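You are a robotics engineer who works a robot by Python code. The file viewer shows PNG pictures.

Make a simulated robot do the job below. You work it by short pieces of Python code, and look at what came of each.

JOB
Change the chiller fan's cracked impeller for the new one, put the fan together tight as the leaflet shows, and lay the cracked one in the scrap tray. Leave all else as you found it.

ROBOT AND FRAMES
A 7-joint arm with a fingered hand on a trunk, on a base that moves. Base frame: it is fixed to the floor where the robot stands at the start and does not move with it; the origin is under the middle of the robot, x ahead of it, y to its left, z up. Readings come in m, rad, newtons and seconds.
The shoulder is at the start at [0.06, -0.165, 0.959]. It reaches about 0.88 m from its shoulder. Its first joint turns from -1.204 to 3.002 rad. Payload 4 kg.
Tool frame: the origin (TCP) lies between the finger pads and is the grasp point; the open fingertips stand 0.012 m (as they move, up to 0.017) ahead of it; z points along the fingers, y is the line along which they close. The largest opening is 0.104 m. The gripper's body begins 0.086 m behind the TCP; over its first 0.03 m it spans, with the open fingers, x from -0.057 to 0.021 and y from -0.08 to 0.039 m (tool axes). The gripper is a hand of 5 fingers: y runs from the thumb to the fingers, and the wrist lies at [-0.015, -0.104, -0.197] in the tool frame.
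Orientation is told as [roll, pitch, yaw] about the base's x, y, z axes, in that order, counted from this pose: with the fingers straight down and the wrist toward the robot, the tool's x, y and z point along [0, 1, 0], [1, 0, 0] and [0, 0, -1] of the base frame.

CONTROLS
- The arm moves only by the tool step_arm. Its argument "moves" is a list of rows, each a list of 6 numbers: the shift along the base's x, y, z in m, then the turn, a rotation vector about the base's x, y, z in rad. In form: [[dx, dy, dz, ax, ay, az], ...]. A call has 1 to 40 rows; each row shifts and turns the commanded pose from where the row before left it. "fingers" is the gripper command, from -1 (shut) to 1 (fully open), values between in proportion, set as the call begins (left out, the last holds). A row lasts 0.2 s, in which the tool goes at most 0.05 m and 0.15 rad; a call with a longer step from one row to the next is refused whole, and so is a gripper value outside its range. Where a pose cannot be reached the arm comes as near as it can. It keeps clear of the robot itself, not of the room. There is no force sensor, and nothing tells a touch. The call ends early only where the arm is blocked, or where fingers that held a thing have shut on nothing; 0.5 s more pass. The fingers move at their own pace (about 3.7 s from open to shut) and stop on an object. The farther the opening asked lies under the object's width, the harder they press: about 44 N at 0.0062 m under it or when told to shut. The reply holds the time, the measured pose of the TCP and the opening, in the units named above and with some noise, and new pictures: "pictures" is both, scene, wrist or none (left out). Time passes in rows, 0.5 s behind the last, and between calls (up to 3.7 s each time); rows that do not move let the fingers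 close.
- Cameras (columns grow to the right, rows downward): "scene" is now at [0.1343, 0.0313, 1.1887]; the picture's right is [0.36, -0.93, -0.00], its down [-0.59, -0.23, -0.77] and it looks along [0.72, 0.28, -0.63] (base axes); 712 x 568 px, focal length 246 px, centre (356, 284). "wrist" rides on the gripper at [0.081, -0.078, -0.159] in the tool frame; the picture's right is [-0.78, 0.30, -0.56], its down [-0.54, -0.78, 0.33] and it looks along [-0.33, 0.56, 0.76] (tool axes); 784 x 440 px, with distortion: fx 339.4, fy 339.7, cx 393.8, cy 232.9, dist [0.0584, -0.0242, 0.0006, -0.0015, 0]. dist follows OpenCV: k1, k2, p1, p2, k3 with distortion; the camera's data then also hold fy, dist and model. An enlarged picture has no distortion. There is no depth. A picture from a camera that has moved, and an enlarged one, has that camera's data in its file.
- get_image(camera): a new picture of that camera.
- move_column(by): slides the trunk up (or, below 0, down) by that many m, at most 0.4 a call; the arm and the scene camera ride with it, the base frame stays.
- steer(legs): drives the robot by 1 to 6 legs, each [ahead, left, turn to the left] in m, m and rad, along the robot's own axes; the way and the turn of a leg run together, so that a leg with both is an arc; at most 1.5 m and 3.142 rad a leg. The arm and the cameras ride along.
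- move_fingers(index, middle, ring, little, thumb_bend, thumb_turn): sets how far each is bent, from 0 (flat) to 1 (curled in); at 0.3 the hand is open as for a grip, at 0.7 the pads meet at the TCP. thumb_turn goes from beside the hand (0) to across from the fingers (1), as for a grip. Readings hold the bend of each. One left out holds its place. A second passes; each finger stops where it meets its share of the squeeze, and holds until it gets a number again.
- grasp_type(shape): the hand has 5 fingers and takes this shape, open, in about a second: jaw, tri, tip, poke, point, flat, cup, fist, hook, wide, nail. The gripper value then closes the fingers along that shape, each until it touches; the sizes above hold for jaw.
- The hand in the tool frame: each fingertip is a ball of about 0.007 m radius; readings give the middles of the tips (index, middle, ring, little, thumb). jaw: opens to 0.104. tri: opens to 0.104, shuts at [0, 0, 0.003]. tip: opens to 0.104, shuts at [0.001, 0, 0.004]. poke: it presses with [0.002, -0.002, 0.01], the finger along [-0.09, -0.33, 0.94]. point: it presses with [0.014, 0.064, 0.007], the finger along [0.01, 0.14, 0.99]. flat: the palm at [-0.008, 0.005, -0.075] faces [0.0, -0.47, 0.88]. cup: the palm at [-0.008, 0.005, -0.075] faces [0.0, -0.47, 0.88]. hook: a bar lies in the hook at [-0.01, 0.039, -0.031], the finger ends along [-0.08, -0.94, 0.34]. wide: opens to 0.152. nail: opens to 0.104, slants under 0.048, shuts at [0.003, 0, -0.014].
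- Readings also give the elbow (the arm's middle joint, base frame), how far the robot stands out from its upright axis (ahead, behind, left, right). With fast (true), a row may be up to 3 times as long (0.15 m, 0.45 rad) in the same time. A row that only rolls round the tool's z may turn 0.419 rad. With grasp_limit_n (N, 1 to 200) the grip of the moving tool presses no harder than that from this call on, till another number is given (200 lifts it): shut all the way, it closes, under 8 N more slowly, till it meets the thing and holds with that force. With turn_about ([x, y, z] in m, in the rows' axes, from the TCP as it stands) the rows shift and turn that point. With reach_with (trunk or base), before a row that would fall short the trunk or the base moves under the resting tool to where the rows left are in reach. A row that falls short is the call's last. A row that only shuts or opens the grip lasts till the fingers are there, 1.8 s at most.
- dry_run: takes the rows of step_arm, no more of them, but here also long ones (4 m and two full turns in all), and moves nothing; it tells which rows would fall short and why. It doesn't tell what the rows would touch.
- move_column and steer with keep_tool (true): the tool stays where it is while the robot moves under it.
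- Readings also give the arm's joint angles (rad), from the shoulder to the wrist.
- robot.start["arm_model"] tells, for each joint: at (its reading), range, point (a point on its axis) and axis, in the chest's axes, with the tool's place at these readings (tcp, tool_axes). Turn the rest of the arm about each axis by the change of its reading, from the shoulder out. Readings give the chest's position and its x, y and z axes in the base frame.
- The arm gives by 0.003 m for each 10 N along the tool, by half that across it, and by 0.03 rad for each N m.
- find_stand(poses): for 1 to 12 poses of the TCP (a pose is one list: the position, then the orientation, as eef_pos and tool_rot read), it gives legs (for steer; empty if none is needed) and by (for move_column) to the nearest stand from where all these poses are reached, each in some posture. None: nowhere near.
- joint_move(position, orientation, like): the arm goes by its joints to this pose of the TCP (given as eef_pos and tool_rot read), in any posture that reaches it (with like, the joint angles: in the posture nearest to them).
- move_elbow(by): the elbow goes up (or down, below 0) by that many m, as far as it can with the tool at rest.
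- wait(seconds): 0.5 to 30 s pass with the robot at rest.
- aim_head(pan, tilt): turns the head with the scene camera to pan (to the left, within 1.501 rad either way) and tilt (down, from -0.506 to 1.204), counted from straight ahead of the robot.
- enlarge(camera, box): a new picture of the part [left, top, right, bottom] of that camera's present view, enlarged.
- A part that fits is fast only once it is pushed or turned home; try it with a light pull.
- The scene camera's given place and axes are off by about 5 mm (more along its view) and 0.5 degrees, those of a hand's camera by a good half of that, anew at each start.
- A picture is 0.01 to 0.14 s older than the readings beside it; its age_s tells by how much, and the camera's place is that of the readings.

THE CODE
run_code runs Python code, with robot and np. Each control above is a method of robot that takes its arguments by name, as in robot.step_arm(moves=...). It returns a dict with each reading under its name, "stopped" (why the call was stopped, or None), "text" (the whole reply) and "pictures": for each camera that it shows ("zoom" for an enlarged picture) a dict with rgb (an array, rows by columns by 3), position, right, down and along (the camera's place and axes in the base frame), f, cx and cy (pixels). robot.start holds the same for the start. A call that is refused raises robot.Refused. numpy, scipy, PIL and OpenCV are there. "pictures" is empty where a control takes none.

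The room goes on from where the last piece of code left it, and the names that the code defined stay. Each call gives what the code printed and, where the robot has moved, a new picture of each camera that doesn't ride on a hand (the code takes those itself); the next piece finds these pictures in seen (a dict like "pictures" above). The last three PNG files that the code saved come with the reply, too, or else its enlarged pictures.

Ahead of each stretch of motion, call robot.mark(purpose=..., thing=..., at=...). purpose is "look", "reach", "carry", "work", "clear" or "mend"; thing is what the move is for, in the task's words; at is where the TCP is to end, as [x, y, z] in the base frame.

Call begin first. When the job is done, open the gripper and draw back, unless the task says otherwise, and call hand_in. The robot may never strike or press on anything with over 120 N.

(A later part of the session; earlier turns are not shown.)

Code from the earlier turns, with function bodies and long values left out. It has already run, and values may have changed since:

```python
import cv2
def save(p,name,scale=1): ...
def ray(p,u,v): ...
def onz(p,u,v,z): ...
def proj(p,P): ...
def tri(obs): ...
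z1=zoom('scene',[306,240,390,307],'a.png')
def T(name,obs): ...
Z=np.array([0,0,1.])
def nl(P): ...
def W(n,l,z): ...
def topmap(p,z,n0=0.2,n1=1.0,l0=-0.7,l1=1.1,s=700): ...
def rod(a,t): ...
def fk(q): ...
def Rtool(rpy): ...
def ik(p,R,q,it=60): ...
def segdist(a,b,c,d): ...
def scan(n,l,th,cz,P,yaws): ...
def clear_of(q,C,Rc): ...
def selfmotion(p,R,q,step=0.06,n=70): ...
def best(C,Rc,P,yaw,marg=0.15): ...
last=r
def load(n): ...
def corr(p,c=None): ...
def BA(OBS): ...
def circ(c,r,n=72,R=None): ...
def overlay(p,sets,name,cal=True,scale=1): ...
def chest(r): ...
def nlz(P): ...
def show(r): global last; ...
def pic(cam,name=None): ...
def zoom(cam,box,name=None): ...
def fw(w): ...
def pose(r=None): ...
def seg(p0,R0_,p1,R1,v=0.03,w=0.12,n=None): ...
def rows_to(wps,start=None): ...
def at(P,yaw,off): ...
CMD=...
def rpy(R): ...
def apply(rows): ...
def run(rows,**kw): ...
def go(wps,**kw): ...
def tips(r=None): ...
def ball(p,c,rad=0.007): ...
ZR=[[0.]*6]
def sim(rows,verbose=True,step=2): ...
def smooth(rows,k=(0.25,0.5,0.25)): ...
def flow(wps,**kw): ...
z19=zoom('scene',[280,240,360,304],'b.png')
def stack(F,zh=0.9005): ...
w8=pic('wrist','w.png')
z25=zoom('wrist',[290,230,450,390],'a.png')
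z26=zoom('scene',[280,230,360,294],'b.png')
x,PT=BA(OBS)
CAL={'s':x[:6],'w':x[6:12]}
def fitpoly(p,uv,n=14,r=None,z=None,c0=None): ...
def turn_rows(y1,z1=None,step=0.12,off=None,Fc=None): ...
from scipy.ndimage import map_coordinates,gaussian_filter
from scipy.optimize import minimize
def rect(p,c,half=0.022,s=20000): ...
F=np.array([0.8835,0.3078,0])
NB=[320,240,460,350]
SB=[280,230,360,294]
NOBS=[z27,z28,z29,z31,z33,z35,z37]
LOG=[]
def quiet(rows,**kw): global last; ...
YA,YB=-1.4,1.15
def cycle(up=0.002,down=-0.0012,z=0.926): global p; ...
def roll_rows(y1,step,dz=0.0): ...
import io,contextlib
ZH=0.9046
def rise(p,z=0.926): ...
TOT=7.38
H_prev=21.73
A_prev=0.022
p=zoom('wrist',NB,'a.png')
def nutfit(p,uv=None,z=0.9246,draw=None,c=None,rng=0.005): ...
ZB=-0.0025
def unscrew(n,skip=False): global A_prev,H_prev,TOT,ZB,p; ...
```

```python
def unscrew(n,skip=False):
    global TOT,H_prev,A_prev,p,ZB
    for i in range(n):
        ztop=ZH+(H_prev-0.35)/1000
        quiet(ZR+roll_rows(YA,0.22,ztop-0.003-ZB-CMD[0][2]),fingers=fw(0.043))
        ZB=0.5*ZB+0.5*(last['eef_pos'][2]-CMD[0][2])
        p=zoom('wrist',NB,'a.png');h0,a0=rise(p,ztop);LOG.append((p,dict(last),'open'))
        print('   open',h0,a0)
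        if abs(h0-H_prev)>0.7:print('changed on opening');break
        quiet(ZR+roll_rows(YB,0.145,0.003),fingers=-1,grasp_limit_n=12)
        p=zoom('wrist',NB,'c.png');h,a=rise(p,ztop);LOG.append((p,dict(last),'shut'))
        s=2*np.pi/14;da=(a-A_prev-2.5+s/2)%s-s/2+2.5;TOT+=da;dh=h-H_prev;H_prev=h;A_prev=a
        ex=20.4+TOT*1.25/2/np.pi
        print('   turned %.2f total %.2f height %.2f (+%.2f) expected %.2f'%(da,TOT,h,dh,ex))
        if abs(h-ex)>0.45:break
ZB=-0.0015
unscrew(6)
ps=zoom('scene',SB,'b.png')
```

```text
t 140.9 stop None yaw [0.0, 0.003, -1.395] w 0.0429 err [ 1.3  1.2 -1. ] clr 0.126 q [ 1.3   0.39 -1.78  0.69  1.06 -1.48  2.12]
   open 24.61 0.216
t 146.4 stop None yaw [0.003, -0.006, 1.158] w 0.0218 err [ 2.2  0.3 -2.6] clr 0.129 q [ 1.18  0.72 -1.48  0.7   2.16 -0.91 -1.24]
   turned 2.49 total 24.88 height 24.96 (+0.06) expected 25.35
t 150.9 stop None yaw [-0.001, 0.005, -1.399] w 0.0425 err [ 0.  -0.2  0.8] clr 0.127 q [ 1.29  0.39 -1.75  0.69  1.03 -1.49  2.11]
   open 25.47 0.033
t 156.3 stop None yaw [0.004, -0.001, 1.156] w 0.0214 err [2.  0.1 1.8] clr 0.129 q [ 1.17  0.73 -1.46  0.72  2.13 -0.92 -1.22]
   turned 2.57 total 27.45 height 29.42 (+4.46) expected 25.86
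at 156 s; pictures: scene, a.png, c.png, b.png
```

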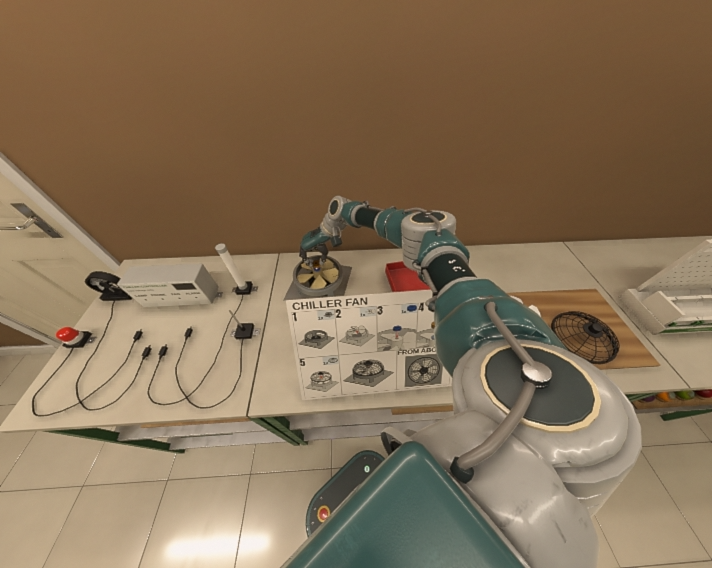

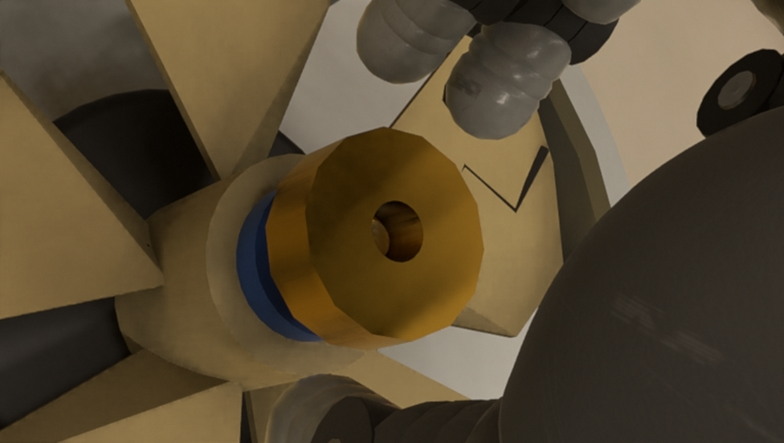

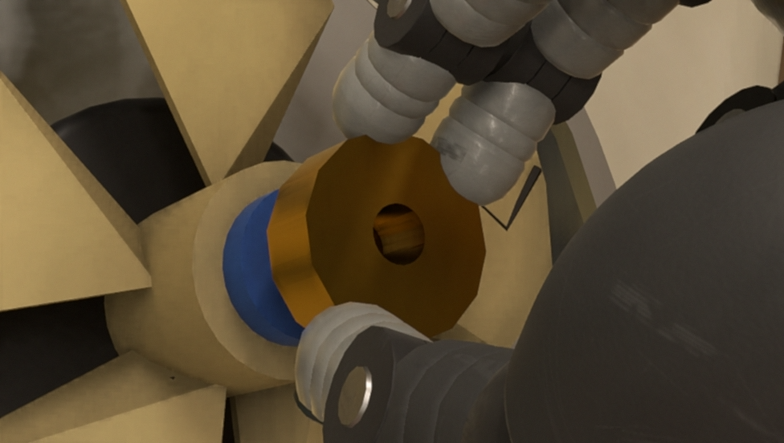

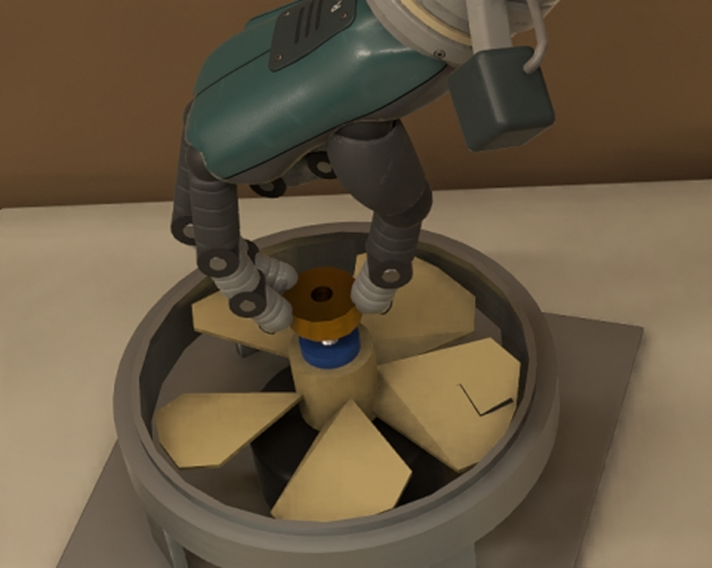

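```python
def tool_from_cam(p):
    Rct=np.array([[-0.78,0.30,-0.56],[-0.54,-0.78,0.33],[-0.33,0.56,0.76]]).T
    return Rct
# camera-in-tool from one picture with its readings
pp,rr,_=LOG[-1];tp,tR=pose(rr)
Rw=np.stack([pp['right'],pp['down'],pp['along']],1)
E=[(pose(r_)[1].T@(p_['position']-pose(r_)[0])) for p_,r_,_ in LOG];print(np.mean(E,0),np.std(E,0))
RCT=np.mean([pose(r_)[1].T@np.stack([p_['right'],p_['down'],p_['along']],1) for p_,r_,_ in LOG],0);U,_,Vt=np.linalg.svd(RCT);RCT=U@Vt;PCT=np.mean(E,0)
def toolpose(p):
    R=np.stack([p['right'],p['down'],p['along']],1)@RCT.T;return p['position']-R@PCT,R
D=[]
for p_ in NOBS+[l[0] for l in LOG[:-1]]:
    with contextlib.redirect_stdout(io.StringIO()):
        h,_a=rise(p_,0.927);c,c2,_a,_=nutfit(p_,z=ZH+(h-0.35)/1000)
    tp,tR=toolpose(p_);D.append(np.r_[rpy(tR)[2],c[:2],c2[2]-(h-20.35)/1000,tp])
D=np.array(D);print(D)
A=np.zeros((2*len(D),4));b=D[:,1:3].ravel()
for i,y in enumerate(D[:,0]):A[2*i:2*i+2]=np.c_[np.eye(2),Rtool([0,0,y])[:2,:2]]
s=np.linalg.lstsq(A,b,rcond=None)[0];print(s,np.std(A@s-b))
NP_=W(0.785,0.41,0);SP_=W(0.72,0.42,0)
for P in (NP_,SP_):
    rows=rows_to([(F+Z*0.96,1.15),(P+Z*0.94,0.1),(P+Z*0.831,0.0)],tuple(CMD));sim(rows,step=4)
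```

```text
[ 0.0807 -0.078  -0.1593] [0.001  0.0012 0.0007]
[[-1.2972  0.8835  0.3081  0.9248  0.884   0.3079  0.9552]
 [-1.2952  0.8832  0.3091  0.9238  0.8841  0.3093  0.9209]
 [-1.2967  0.8843  0.3086  0.9238  0.8835  0.3075  0.9208]
 [-0.9999  0.8837  0.3094  0.9235  0.8838  0.3087  0.9207]
 [-0.6475  0.8833  0.3085  0.9231  0.884   0.3085  0.921 ]
 [ 0.449   0.8842  0.3064  0.9229  0.8844  0.3076  0.9213]
 [ 1.1502  0.8866  0.3053  0.9234  0.8874  0.3061  0.9223]
 [-1.4029  0.8832  0.3084  0.9233  0.8845  0.3068  0.9226]
 [ 1.1457  0.8864  0.3049  0.9236  0.8858  0.3065  0.9237]
 [-1.3968  0.8842  0.3087  0.9236  0.8851  0.3081  0.9238]
 [ 1.1531  0.8855  0.3062  0.9235  0.8848  0.3071  0.9245]
 [-1.3968  0.8843  0.3084  0.9245  0.8856  0.3086  0.9246]
 [ 1.1494  0.8861  0.3059  0.9246  0.884   0.3072  0.9256]
 [-1.3947  0.8832  0.3096  0.9242  0.8845  0.3084  0.9238]
 [ 1.1561  0.8862  0.3071  0.9237  0.8854  0.3082  0.9241]
 [-1.3986  0.8829  0.3099  0.9242  0.8853  0.3089  0.9226]
 [ 1.1514  0.8852  0.3059  0.9234  0.8849  0.3076  0.9232]
 [-1.4002  0.8843  0.3089  0.9237  0.8861  0.3079  0.9248]
 [ 1.1528  0.8856  0.3053  0.9235  0.8855  0.3061  0.9267]
 [-1.3966  0.8837  0.3101  0.9238  0.8859  0.3082  0.9264]
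 [ 1.1615  0.8858  0.3076  0.9236  0.8842  0.3099  0.9279]
 [-1.3929  0.8838  0.3083  0.9239  0.8857  0.307   0.9275]
 [ 1.153   0.8846  0.3056  0.9238  0.8834  0.3077  0.9293]
 [-1.3966  0.8828  0.3081  0.9235  0.884   0.3068  0.9265]
 [ 1.1595  0.8853  0.3061  0.9228  0.8857  0.3077  0.9269]
 [-1.3992  0.8835  0.3084  0.9248  0.8855  0.3081  0.9293]]
[ 0.8851  0.3078 -0.0012 -0.0014] 0.0006342396838930682
0 True [0.72  0.598 0.96 ] [ 1.22  0.77 -1.49  0.81  2.11 -0.92 -1.14] clr 0.146 cam 0.171 [0.473 0.322 1.25 ]
4 True [0.749 0.514 0.951] [ 1.22  0.99 -1.6   1.02  1.98 -0.62 -0.65] clr 0.149 cam 0.174 [0.461 0.252 1.267]
8 True [0.778 0.431 0.942] [ 1.3   1.1  -1.82  1.08  1.67 -0.44  0.04] clr 0.153 cam 0.202 [0.452 0.219 1.287]
12 True [0.785 0.41  0.858] [ 1.15  0.96 -1.88  0.87  1.62 -0.28  0.28] clr 0.107 cam 0.230 [0.456 0.255 1.246]
13 True [0.785 0.41  0.831] [ 1.08  0.9  -1.85  0.76  1.69 -0.25  0.23] clr 0.088 cam 0.241 [0.455 0.271 1.224]
0 True [0.72  0.598 0.96 ] [ 1.22  0.77 -1.49  0.81  2.11 -0.92 -1.14] clr 0.146 cam 0.171 [0.473 0.322 1.25 ]
4 True [0.72  0.519 0.951] [ 1.25  1.05 -1.67  1.19  1.87 -0.55 -0.49] clr 0.149 cam 0.146 [0.455 0.232 1.276]
8 True [0.72  0.44  0.942] [ 1.34  1.22 -1.88  1.39  1.24 -0.43  0.5 ] clr 0.138 cam 0.144 [0.435 0.185 1.301]
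12 True [0.72  0.42  0.858] [ 1.14  1.11 -1.85  1.25  0.85 -0.35  1.04] clr 0.088 cam 0.170 [0.441 0.209 1.261]
13 True [0.72  0.42  0.831] [ 1.06  1.06 -1.83  1.17  0.78 -0.32  1.12] clr 0.074 cam 0.186 [0.442 0.221 1.243]
at 156 s; pictures: none, as the robot has not moved
```

```python
los=-PCT/np.linalg.norm(PCT)
CAL['w']=CAL['w'].copy();CAL['w'][3:]+=RCT.T@(np.array([0.0012,0.0014,0])-0.0011*los)
F=np.array([0.8851,0.3078,0])
NUT_held=LOG[-1]
NP_=W(0.772,0.425,0);SP_=W(0.712,0.42,0)
robot.mark(purpose='carry',thing='brass nut',at=list(map(float,NP_+Z*0.831)))
r=run([[0,0,0.003,0,0,0]]*3+[[0,0,0.008,0,0,0]]*3)
p=zoom('wrist',[290,230,460,380],'a.png');Z_sp1=p
ps=zoom('scene',SB,'b.png')
C,Rc=chest(last)
for P in (NP_,SP_):
  for y in (-0.3,0.0,0.3,0.6):
    rows=rows_to([(P+Z*0.94,y),(P+Z*0.831,y)],tuple(CMD));b=best(C,Rc,P+Z*0.831,y,0.25)
    print(nl(P),y,round(sim(rows,False),3),None if b is None else (round(b[0],3),np.round(b[1],2)))
```

```text
t 158.5 stop None pos [0.8837, 0.3077, 0.9649] rot [0.005, -0.001, 1.153] w 0.0214
   q [1.248, 0.785, -1.532, 0.82, 2.142, -0.913, -1.143] elbow [0.472 0.322 1.258] clr 0.153 chest [0.1655, 0.4298, 1.339]
   bend [0.62, 0.63, 1.0, 1.0, 0.61, 1.0] tips [[0.0092, 0.0172, 0.0034], [-0.0091, 0.0164, 0.0032], [-0.0244, -0.0038, -0.0653], [-0.0368, -0.006, -0.0698], [0.0001, -0.0187, 0.0031]]
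   cmd [0.8835 0.3078 0.9635] [0.   0.   1.15] err mm [ 0.2 -0.1  1.4]
[0.772 0.425] -0.3 0.096 (np.float64(0.106), array([ 1.27,  0.84, -2.24,  0.93,  0.95, -0.36,  1.48]))
[0.772 0.425] 0.0 0.097 (np.float64(0.109), array([ 1.28,  0.85, -2.32,  0.87,  1.59, -0.11,  0.65]))
[0.772 0.425] 0.3 0.077 (np.float64(0.107), array([ 1.23,  0.83, -2.31,  0.72,  0.05,  0.27,  1.97]))
[0.772 0.425] 0.6 0.066 (np.float64(0.09), array([ 1.13,  0.73, -2.3 ,  0.4 ,  0.21,  0.65,  1.63]))
[0.712 0.42 ] -0.3 0.072 (np.float64(0.087), array([ 1.35,  0.96, -2.31,  1.26,  0.55, -0.49,  1.88]))
[0.712 0.42 ] 0.0 0.074 (np.float64(0.09), array([ 1.34,  1.  , -2.31,  1.22,  0.46, -0.25,  1.7 ]))
[0.712 0.42 ] 0.3 0.081 (np.float64(0.095), array([ 1.32,  1.  , -2.31,  1.12, -0.26,  0.03,  2.17]))
[0.712 0.42 ] 0.6 0.069 (np.float64(0.102), array([ 1.28,  0.97, -2.3 ,  0.97,  0.15,  0.33,  1.54]))
at 159 s; pictures: scene, a.png, b.png
```

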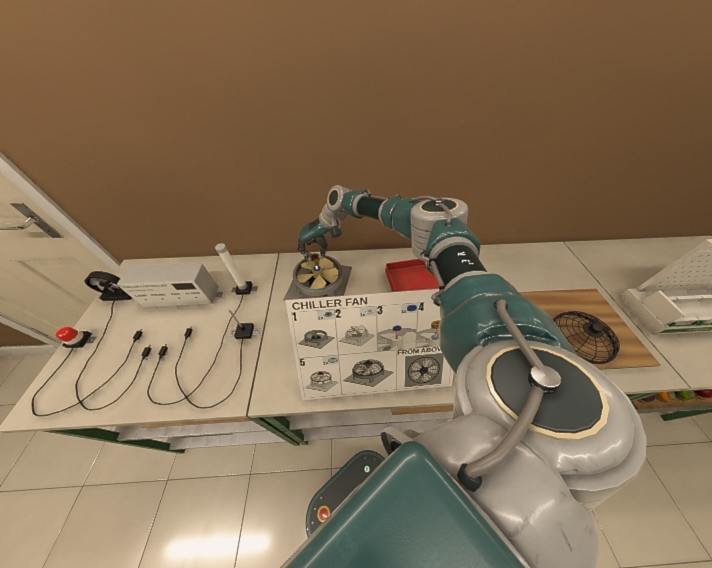

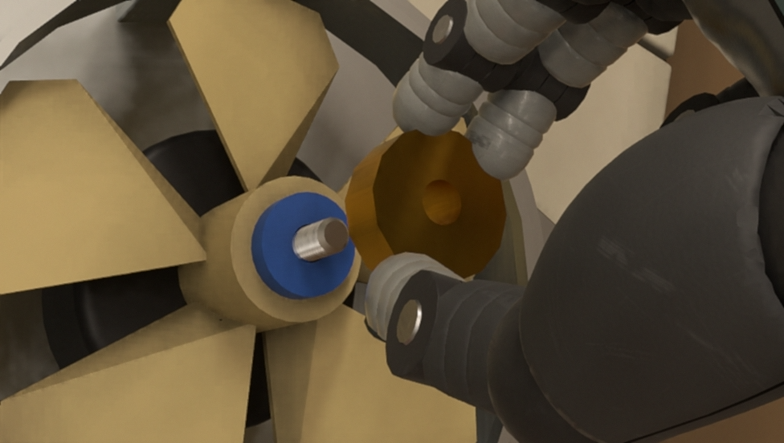

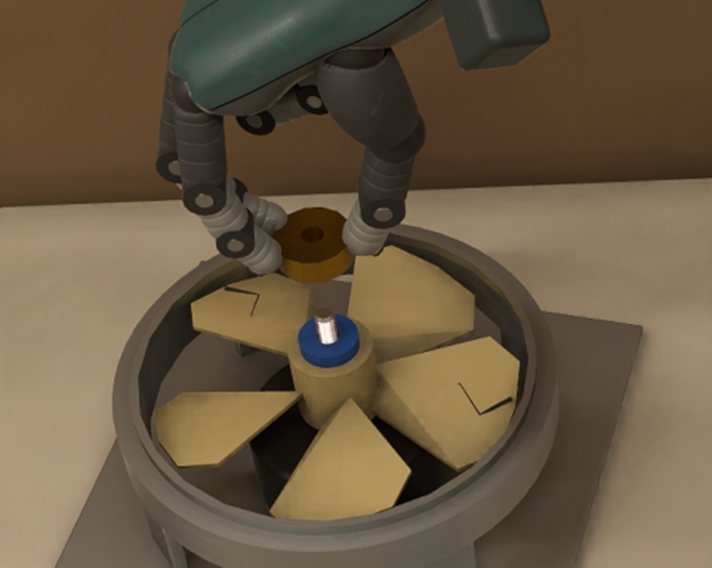

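```python
LT0=PT['leafTR'].copy();LT1=PT['leafTL'].copy()
Z_sp2=zoom('wrist',[305,285,385,345]);S_sp2=zoom('scene',[303,254,331,278]);R_sp2=dict(last)
YN=-0.25
r=flow([(W(0.76,0.455,0.95),0.0,0.03,0.14),(NP_+Z*0.91,YN,0.025,0.13),(NP_+Z*0.848,YN,0.02)])
p=pic('wrist');W_pk=p;save(p,'a.png',1.5)
ps=zoom('scene',[300,160,460,300],'b.png')
```

```text
t 162.4 stop None pos [0.8726, 0.1288, 0.849] rot [-0.002, 0.005, -0.244] w 0.0214
   q [1.19, 0.935, -1.946, 0.99, 0.946, -0.435, 1.218] elbow [0.456 0.269 1.25 ] clr 0.112 chest [0.1647, 0.4315, 1.338]
   bend [0.62, 0.63, 1.0, 1.0, 0.61, 1.0] tips [[0.0092, 0.0172, 0.0034], [-0.0091, 0.0164, 0.0032], [-0.0244, -0.0038, -0.0653], [-0.0368, -0.006, -0.0698], [0.0001, -0.0187, 0.0031]]
   cmd [0.872  0.1275 0.848 ] [ 0.    0.   -0.25] err mm [0.6 1.3 1. ]
at 162 s; pictures: scene, a.png, b.png
```

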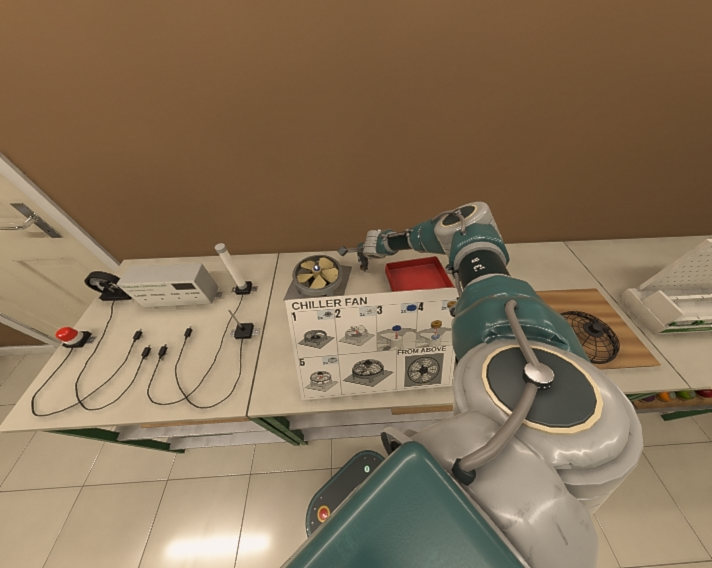

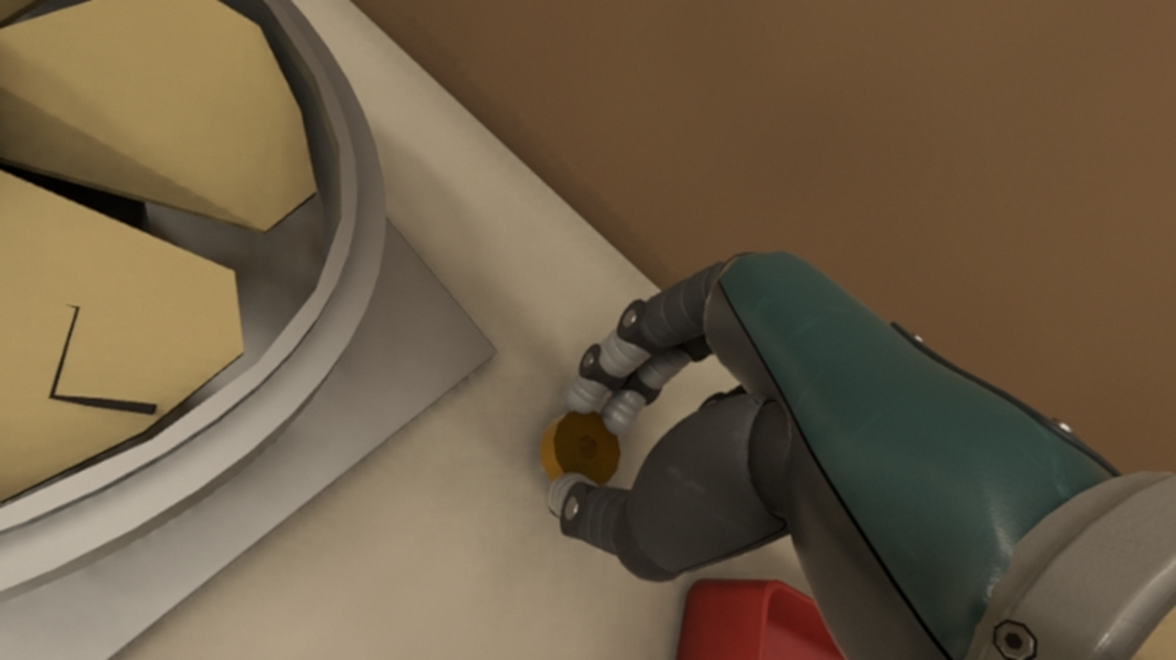

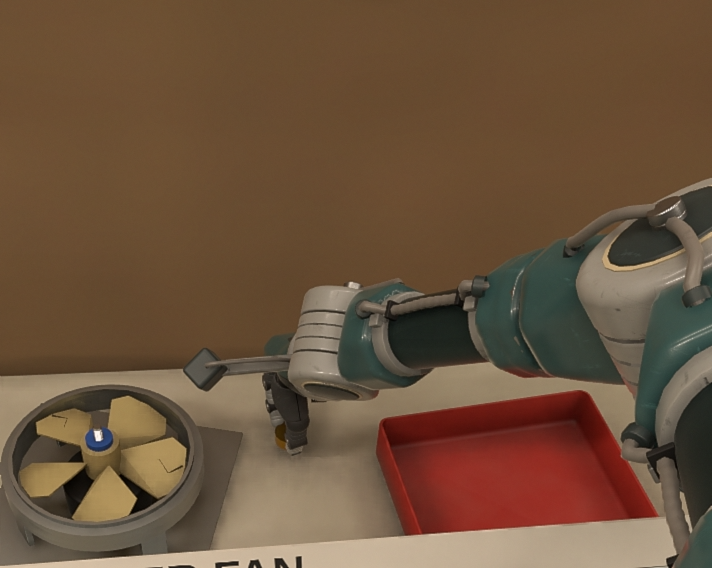

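```python
print(tri([(corr(W_pk),494/1.5,352/1.5),(corr(z26),644,325),(corr(z19),635,237),(corr(z1),630,362),(corr(w8),377,208)]))
print(tri([(corr(W_pk),52/1.5,397/1.5),(corr(z26),481,415),(corr(z25),482,210)]))
p0=zoom('wrist',NB,'c.png')
r=go([(NP_+Z*0.836,YN,0.006),(NP_+Z*0.8315,YN,0.002)])
p=zoom('wrist',NB,'a.png');ps=zoom('scene',[340,245,395,289],'b.png')
```

```text
(array([0.9096, 0.1624, 0.8265]), [0.001736530902190192, 0.0007566688629342611, 0.0004416652143889613, 0.0008832172010718105, 0.001460343887478963])
(array([0.8445, 0.2608, 0.882 ]), [0.0008019103205985889, 0.0008677868553437367, 0.0008887514693598133])
t 163.8 stop None pos [0.8737, 0.1264, 0.8366] rot [-0.001, 0.001, -0.248] w 0.0211
   q [1.157, 0.908, -1.939, 0.939, 0.951, -0.407, 1.218] elbow [0.456 0.276 1.244] clr 0.104 chest [0.1634, 0.4318, 1.339]
   bend [0.63, 0.63, 1.0, 1.0, 0.62, 1.0] tips [[0.0106, 0.0161, 0.0036], [-0.0078, 0.0166, 0.003], [-0.0244, -0.0038, -0.0653], [-0.0368, -0.006, -0.0698], [-0.0011, -0.02, 0.0029]]
   cmd [0.872  0.1275 0.8315] [ 0.    0.   -0.25] err mm [ 1.7 -1.1  5.1]
at 164 s; pictures: scene, c.png, a.png, b.png
```

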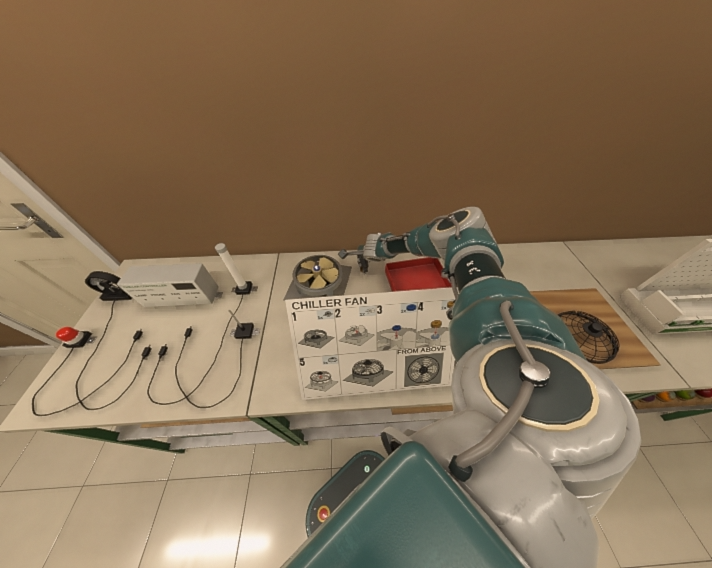

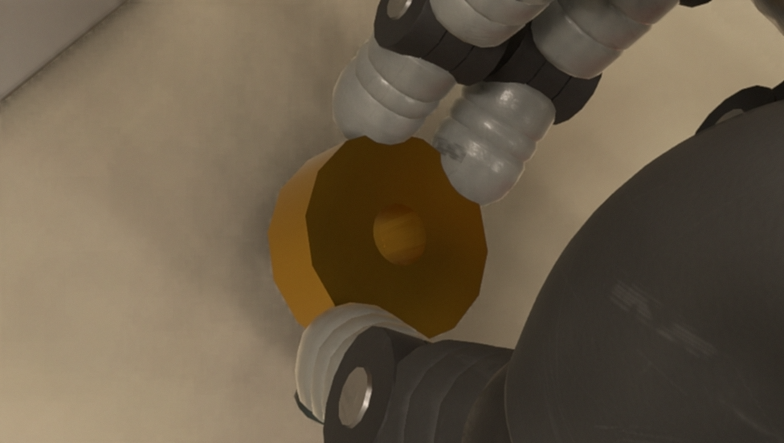

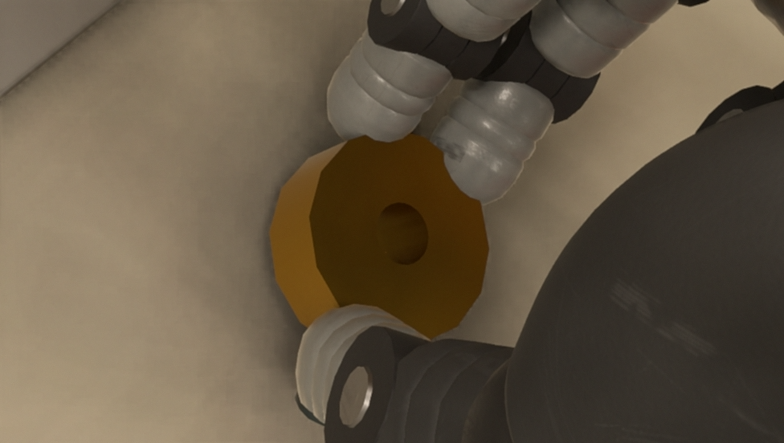

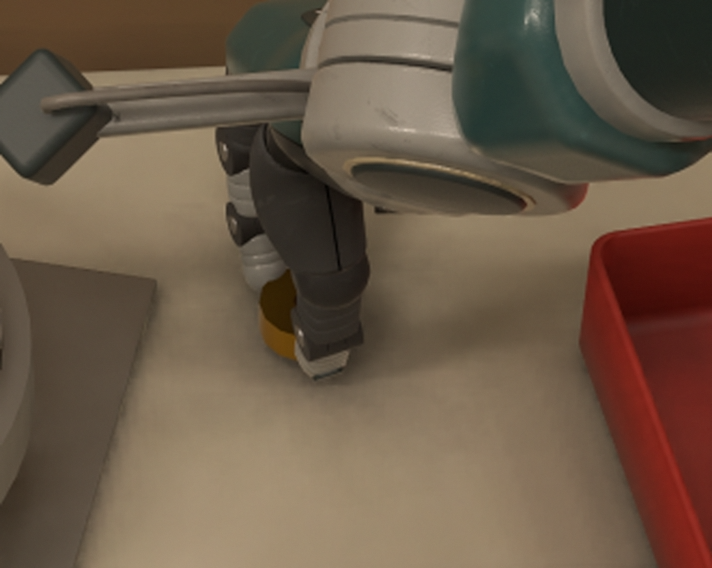

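```python
robot.mark(purpose='clear',thing='brass nut',at=list(map(float,NP_+Z*0.88)))
r=run([[0,0,0.003,0,0,0]]+ZR*3,fingers=fw(0.040))
NUT_down=(zoom('wrist',NB,'c.png'),dict(last))
YS=-1.0
robot.mark(purpose='reach',thing='blue spacer',at=list(map(float,F+Z*0.915)))
r=flow([(NP_+Z*0.86,YN,0.015),(NP_+Z*0.93,YN-0.15,0.035),(W(0.735,0.55,0.965),-0.8,0.04,0.14),(F+Z*0.955,YS,0.025),(F+Z*0.94,YS,0.015)])
p=zoom('wrist',NB);Z_sp3=p;ps=zoom('scene',[295,245,345,285]);S_sp3=ps
def stack(F,zh=ZH):
    return [circ(F+Z*(zh+0.018),0.003,24),circ(F+Z*(zh+0.008),0.012),circ(F+Z*zh,0.012),circ(F+Z*zh,0.017)]
overlay(p,stack(F),'a.png',scale=2);overlay(ps,stack(F),'b.png',scale=1.5)
```

```text
t 165.1 stop None pos [0.873, 0.1279, 0.8367] rot [-0.001, 0.004, -0.244] w 0.0404
   q [1.171, 0.904, -1.972, 0.942, 0.951, -0.4, 1.241] elbow [0.459 0.277 1.244] clr 0.105 chest [0.1655, 0.4318, 1.3377]
   bend [0.54, 0.55, 0.97, 0.98, 0.55, 1.0] tips [[0.0092, 0.0264, 0.0038], [-0.0084, 0.0271, 0.0033], [-0.0248, -0.0052, -0.0592], [-0.0364, -0.0079, -0.0642], [0.0003, -0.0285, 0.0034]]
   cmd [0.872  0.1275 0.8345] [ 0.    0.   -0.25] err mm [1.  0.4 2.2]
t 168.8 stop None pos [0.8851, 0.3087, 0.9423] rot [0.0, 0.004, -0.991] w 0.0411
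   q [1.363, 0.571, -1.847, 1.037, 0.958, -1.33, 1.962] elbow [0.475 0.396 1.271] clr 0.149 chest [0.1646, 0.4332, 1.3381]
   bend [0.54, 0.55, 0.95, 0.96, 0.54, 1.0] tips [[0.0092, 0.0264, 0.0038], [-0.0084, 0.0271, 0.0033], [-0.0242, -0.0067, -0.0549], [-0.0361, -0.0088, -0.0617], [0.0003, -0.0285, 0.0034]]
   cmd [0.8851 0.3078 0.94  ] [ 0.  0. -1.] err mm [-0.   0.9  2.3]
at 169 s; pictures: scene, c.png, a.png, b.png
```

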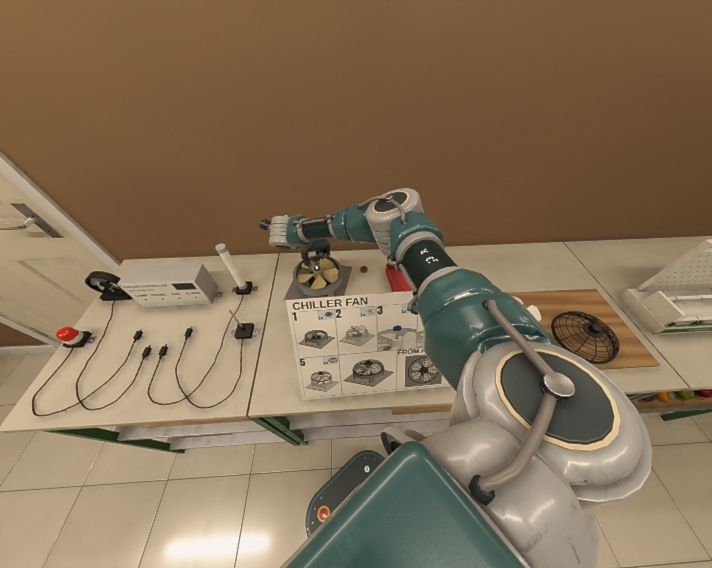

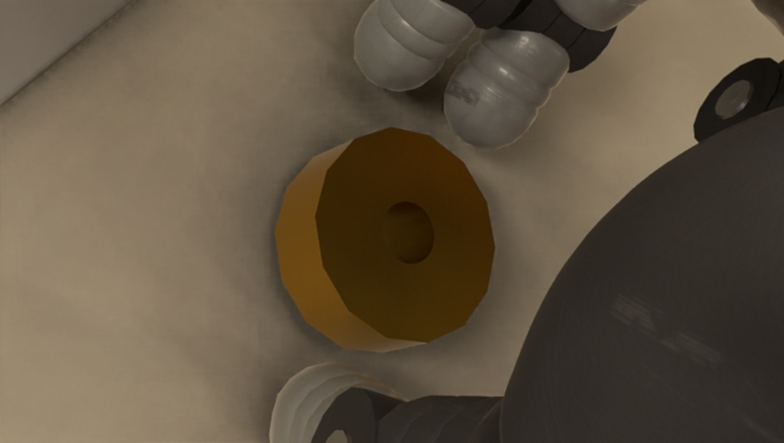

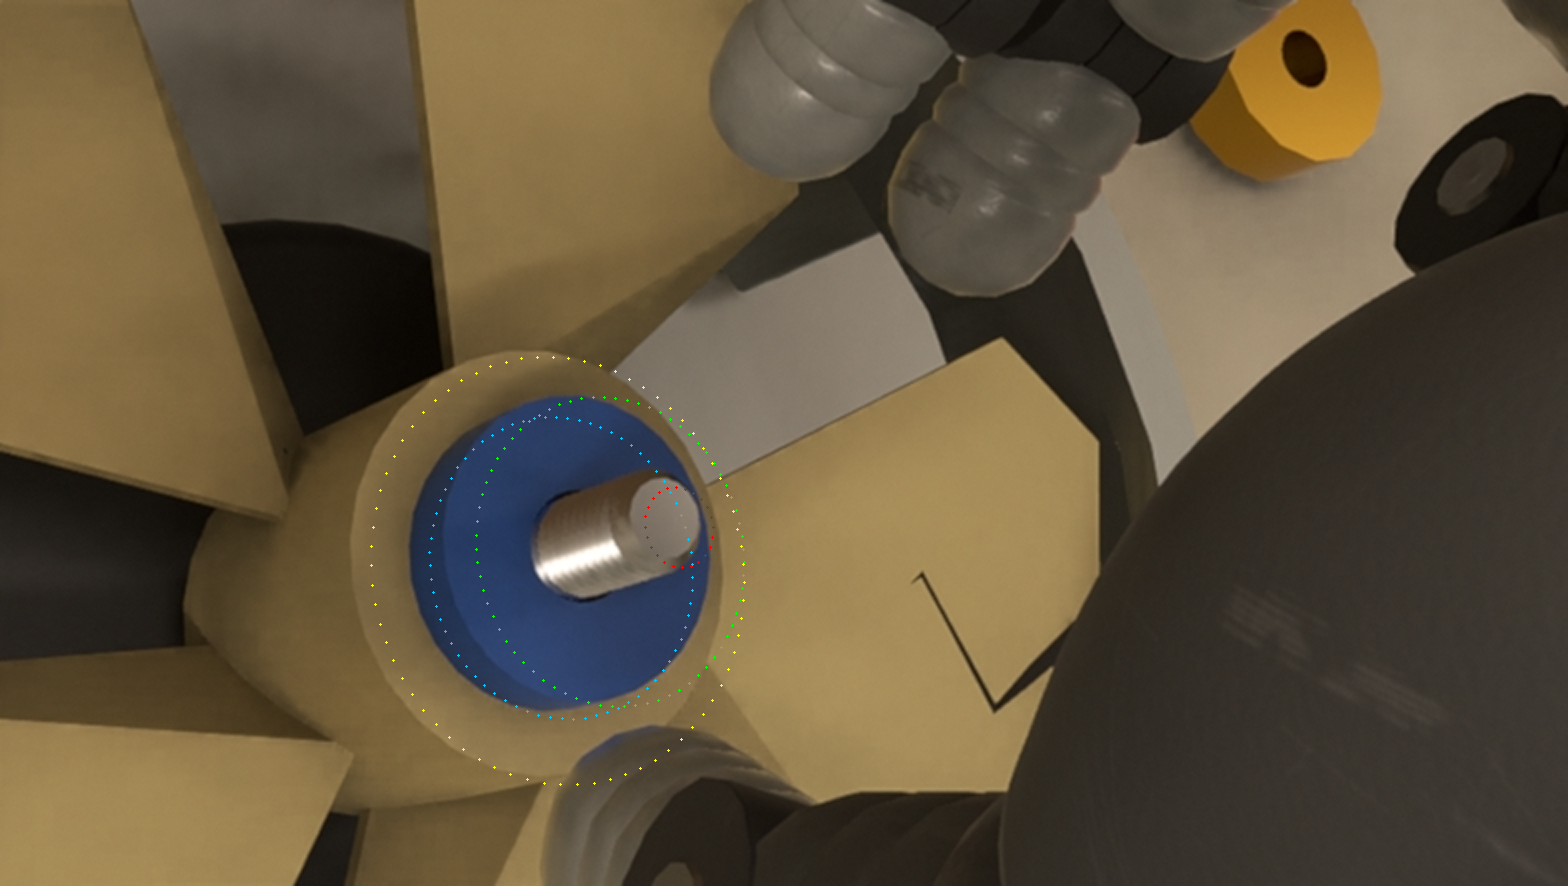

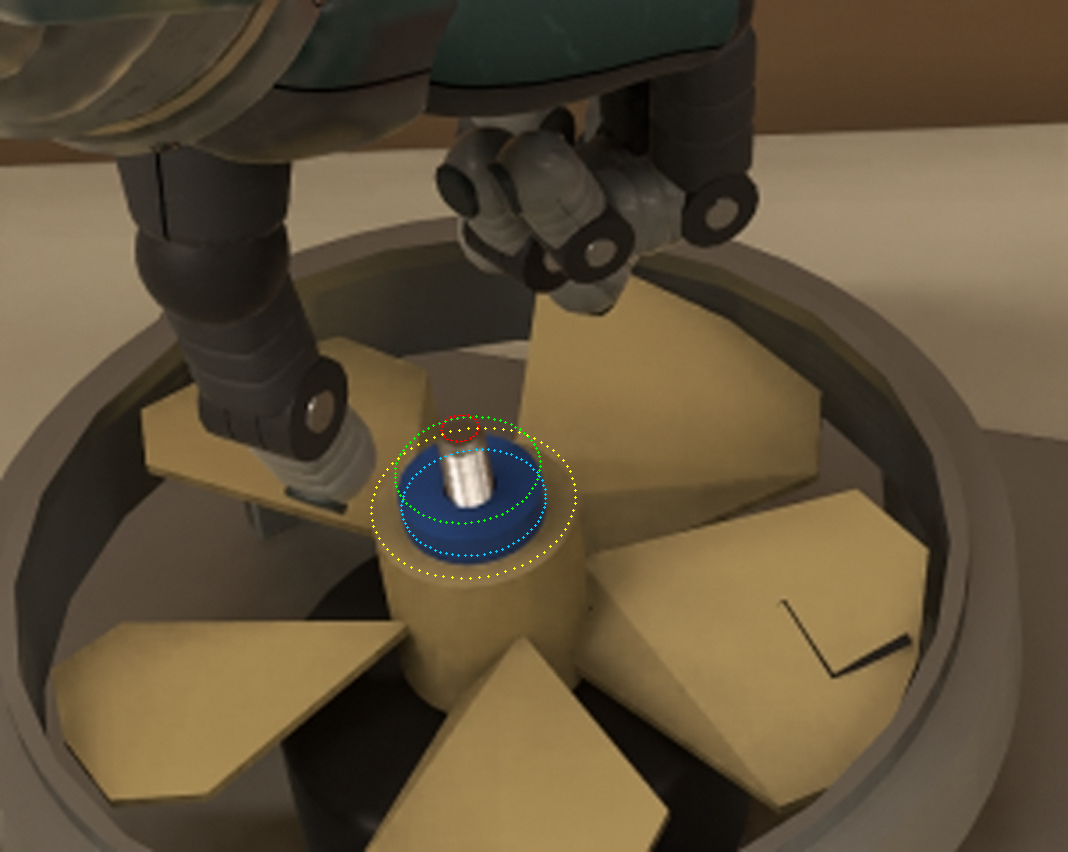

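```python
def circfit(p,c,r,rng=0.003,draw=None,mask=None,fixr=False,pr=True,sig=2):
    half=r+0.008;s=int(440/half);im=rect(p,c,half,s);h=half*s
    f=np.log(gaussian_filter(im.astype(float),(sig,sig,0))+10)
    def samp(x,y):return np.stack([map_coordinates(f[...,k],[h-y*s,h+x*s],order=1) for k in range(3)],-1)
    a_=np.linspace(0,2*np.pi,120,endpoint=False)
    if mask is not None:a_=a_[mask(a_)]
    def hs(cx,cy,rr,e):
        return np.sqrt(np.clip(np.linalg.norm(samp(cx+(rr+e)*np.cos(a_),cy+(rr+e)*np.sin(a_))-samp(cx+(rr-e)*np.cos(a_),cy+(rr-e)*np.sin(a_)),axis=1),0,0.25)).mean()
    g=np.arange(-rng,rng+1e-4,0.00025)
    b=max((hs(a,b_,r,5/s),a,b_) for a in g for b_ in g)
    x0=np.array([b[1],b[2],r])*1e3
    x=minimize(lambda x:-hs(x[0]*1e-3,x[1]*1e-3,r if fixr else x[2]*1e-3,2.5/s),x0,method='Nelder-Mead',options=dict(initial_simplex=x0+np.vstack([np.zeros(3),np.eye(3)*0.12]))).x*1e-3
    if fixr:x[2]=r
    if draw:
        for a in a_:cv2.circle(im,(int(h+(x[0]+x[2]*np.cos(a))*s),int(h-(x[1]+x[2]*np.sin(a))*s)),1,(0,255,0),-1)
        save(im,draw)
    o=corr(p)['position'];C_=c+[x[0],x[1],0];C2=o+(C_-o)*r/x[2]
    if pr:print('circle at',C_,'r %.5f'%x[2],'by size',C2)
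    return C_,C2
def intool(p,P):
    tp,tR=toolpose(p);return tR.T@(P-tp)
a,a2=circfit(Z_sp3,F+Z*ZH,0.017,draw='c.png');print(intool(Z_sp3,a2),toolpose(Z_sp3)[0])
b,b2=circfit(Z_sp1,F+Z*ZH,0.017)
c_,_=circfit(S_sp3,F+Z*ZH,0.017)
print(tri([(corr(q_),*proj(corr(q_),P)[0]) for q_,P in ((Z_sp3,a),(Z_sp1,b))]))
print('tip',tri([(corr(Z_sp3),665/2,518/2),(corr(Z_sp1),335,233)]),tri([(corr(Z_sp3),665/2,518/2),(corr(Z_sp1),335,233),(corr(S_sp3),460/1.5,430/1.5)]))
def tipsp(p,r=None):
    tp,tR=toolpose(p);return tp+np.array((r or last)['fingertips'])@tR.T
pz=zoom('wrist',[320,230,470,380])
overlay(pz,[ball(pz,tipsp(pz)[i]) for i in (0,1,4)],'a.png',scale=2)
overlay(S_sp3,[ball(S_sp3,tipsp(pz)[i]) for i in (0,1,4)],'b.png',scale=1.5)
```

```text
circle at [0.8866 0.3092 0.9046] r 0.01684 by size [0.8864 0.3081 0.9027]
[-0.0011  0.0005  0.0374] [0.8871 0.3089 0.9401]
circle at [0.8853 0.3081 0.9046] r 0.01696 by size [0.8855 0.3082 0.9041]
circle at [0.883  0.3084 0.9046] r 0.01689 by size [0.887  0.3077 0.9003]
(array([0.8863, 0.3083, 0.9028]), [0.00015727744683846753, 0.00015727744683853738])
tip (array([0.8861, 0.3084, 0.9223]), [0.000119455875455774, 0.0001194558754556364]) (array([0.886 , 0.3081, 0.9217]), [0.00016142695582343404, 0.0005501294651595852, 0.0005468156939671854])
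at 169 s; pictures: c.png, a.png, b.png
```

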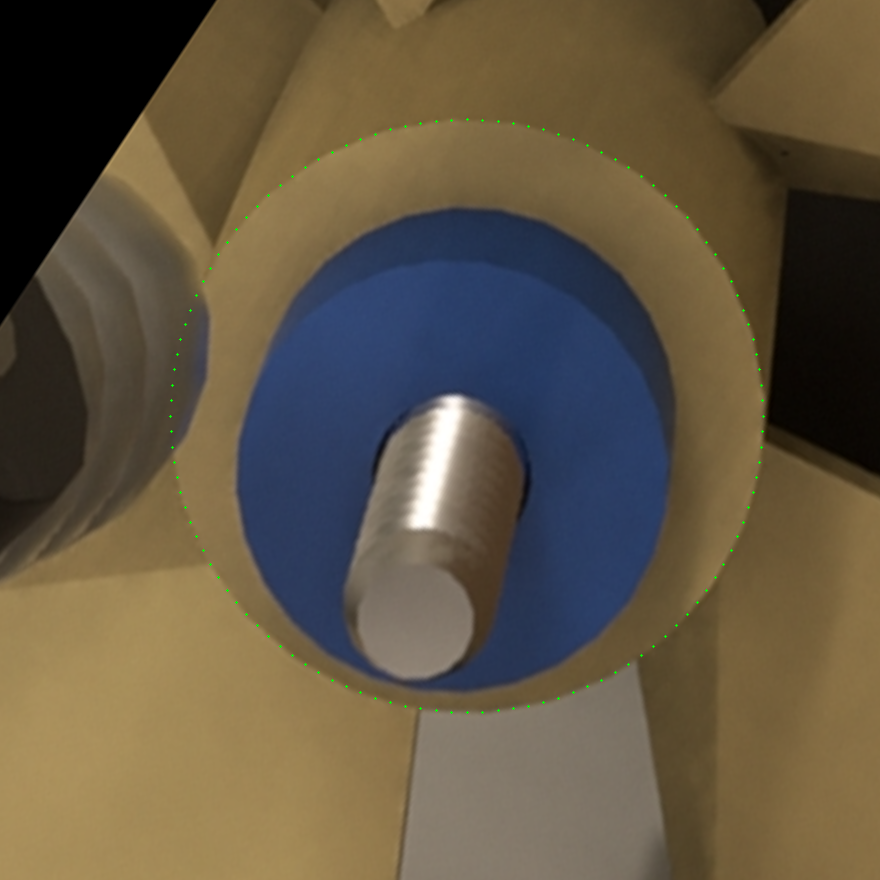

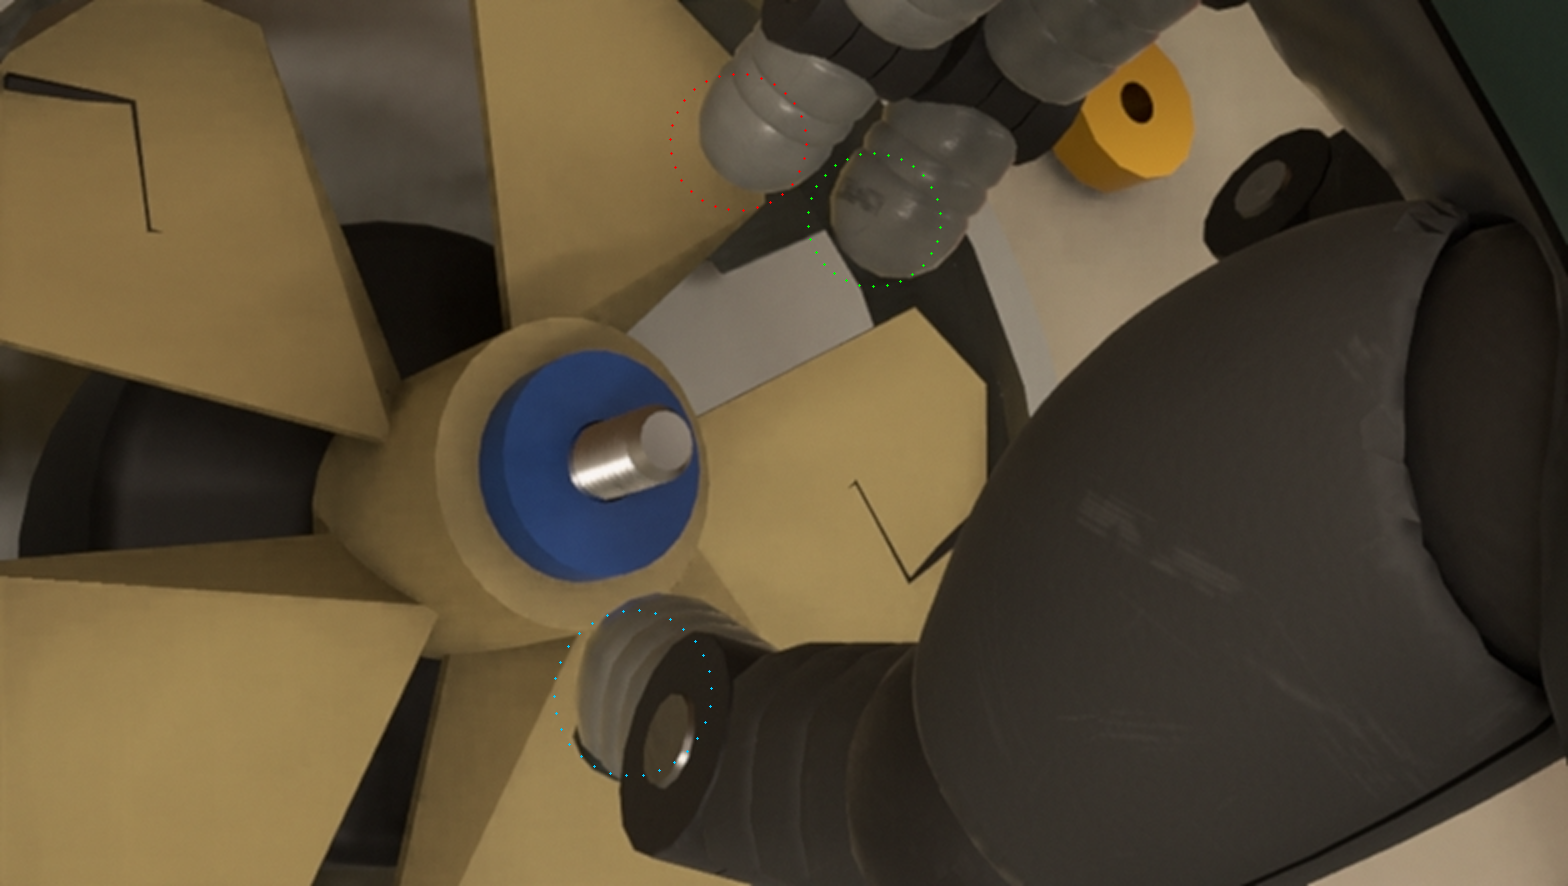

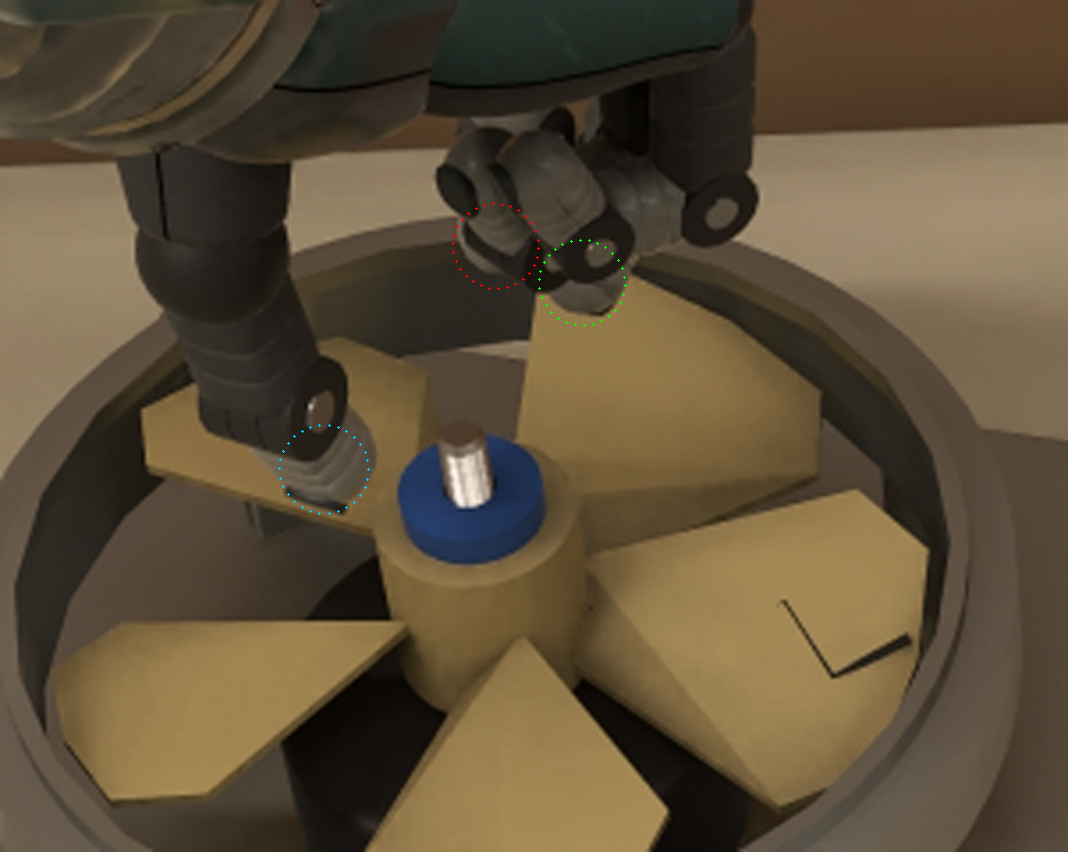

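```python
ZH=0.9035
Fc=F+[-0.0005,-0.0007,0]
r=go([(Fc+Z*0.92,YS,0.007),(Fc+Z*0.9105,YS,0.003)],fingers=fw(0.029))
p=zoom('wrist',NB);save(p,'a.png',1.5);SB2=[297,250,337,282];ps=zoom('scene',SB2);save(ps,'b.png',1.5)
a,a2=circfit(p,F+Z*(ZH+0.006),0.012);print(intool(p,a2),toolpose(p)[0])
```

```text
t 170.9 stop None pos [0.8849, 0.3082, 0.9125] rot [0.001, 0.004, -0.991] w 0.0297
   q [1.304, 0.536, -1.841, 0.963, 0.937, -1.279, 1.963] elbow [0.47  0.407 1.254] clr 0.129 chest [0.1646, 0.4332, 1.3381]
   bend [0.59, 0.59, 0.95, 0.96, 0.59, 1.0] tips [[0.008, 0.0208, 0.0043], [-0.0093, 0.0224, 0.004], [-0.0242, -0.0067, -0.0549], [-0.0361, -0.0088, -0.0617], [0.0004, -0.0228, 0.003]]
   cmd [0.8846 0.3071 0.9105] [ 0.  0. -1.] err mm [0.3 1.1 2. ]
circle at [0.8852 0.3074 0.9095] r 0.01209 by size [0.8854 0.3082 0.9107]
[-0.0003 -0.0003  0.0002] [0.8858 0.3082 0.9109]
at 171 s; pictures: scene, a.png, b.png
```

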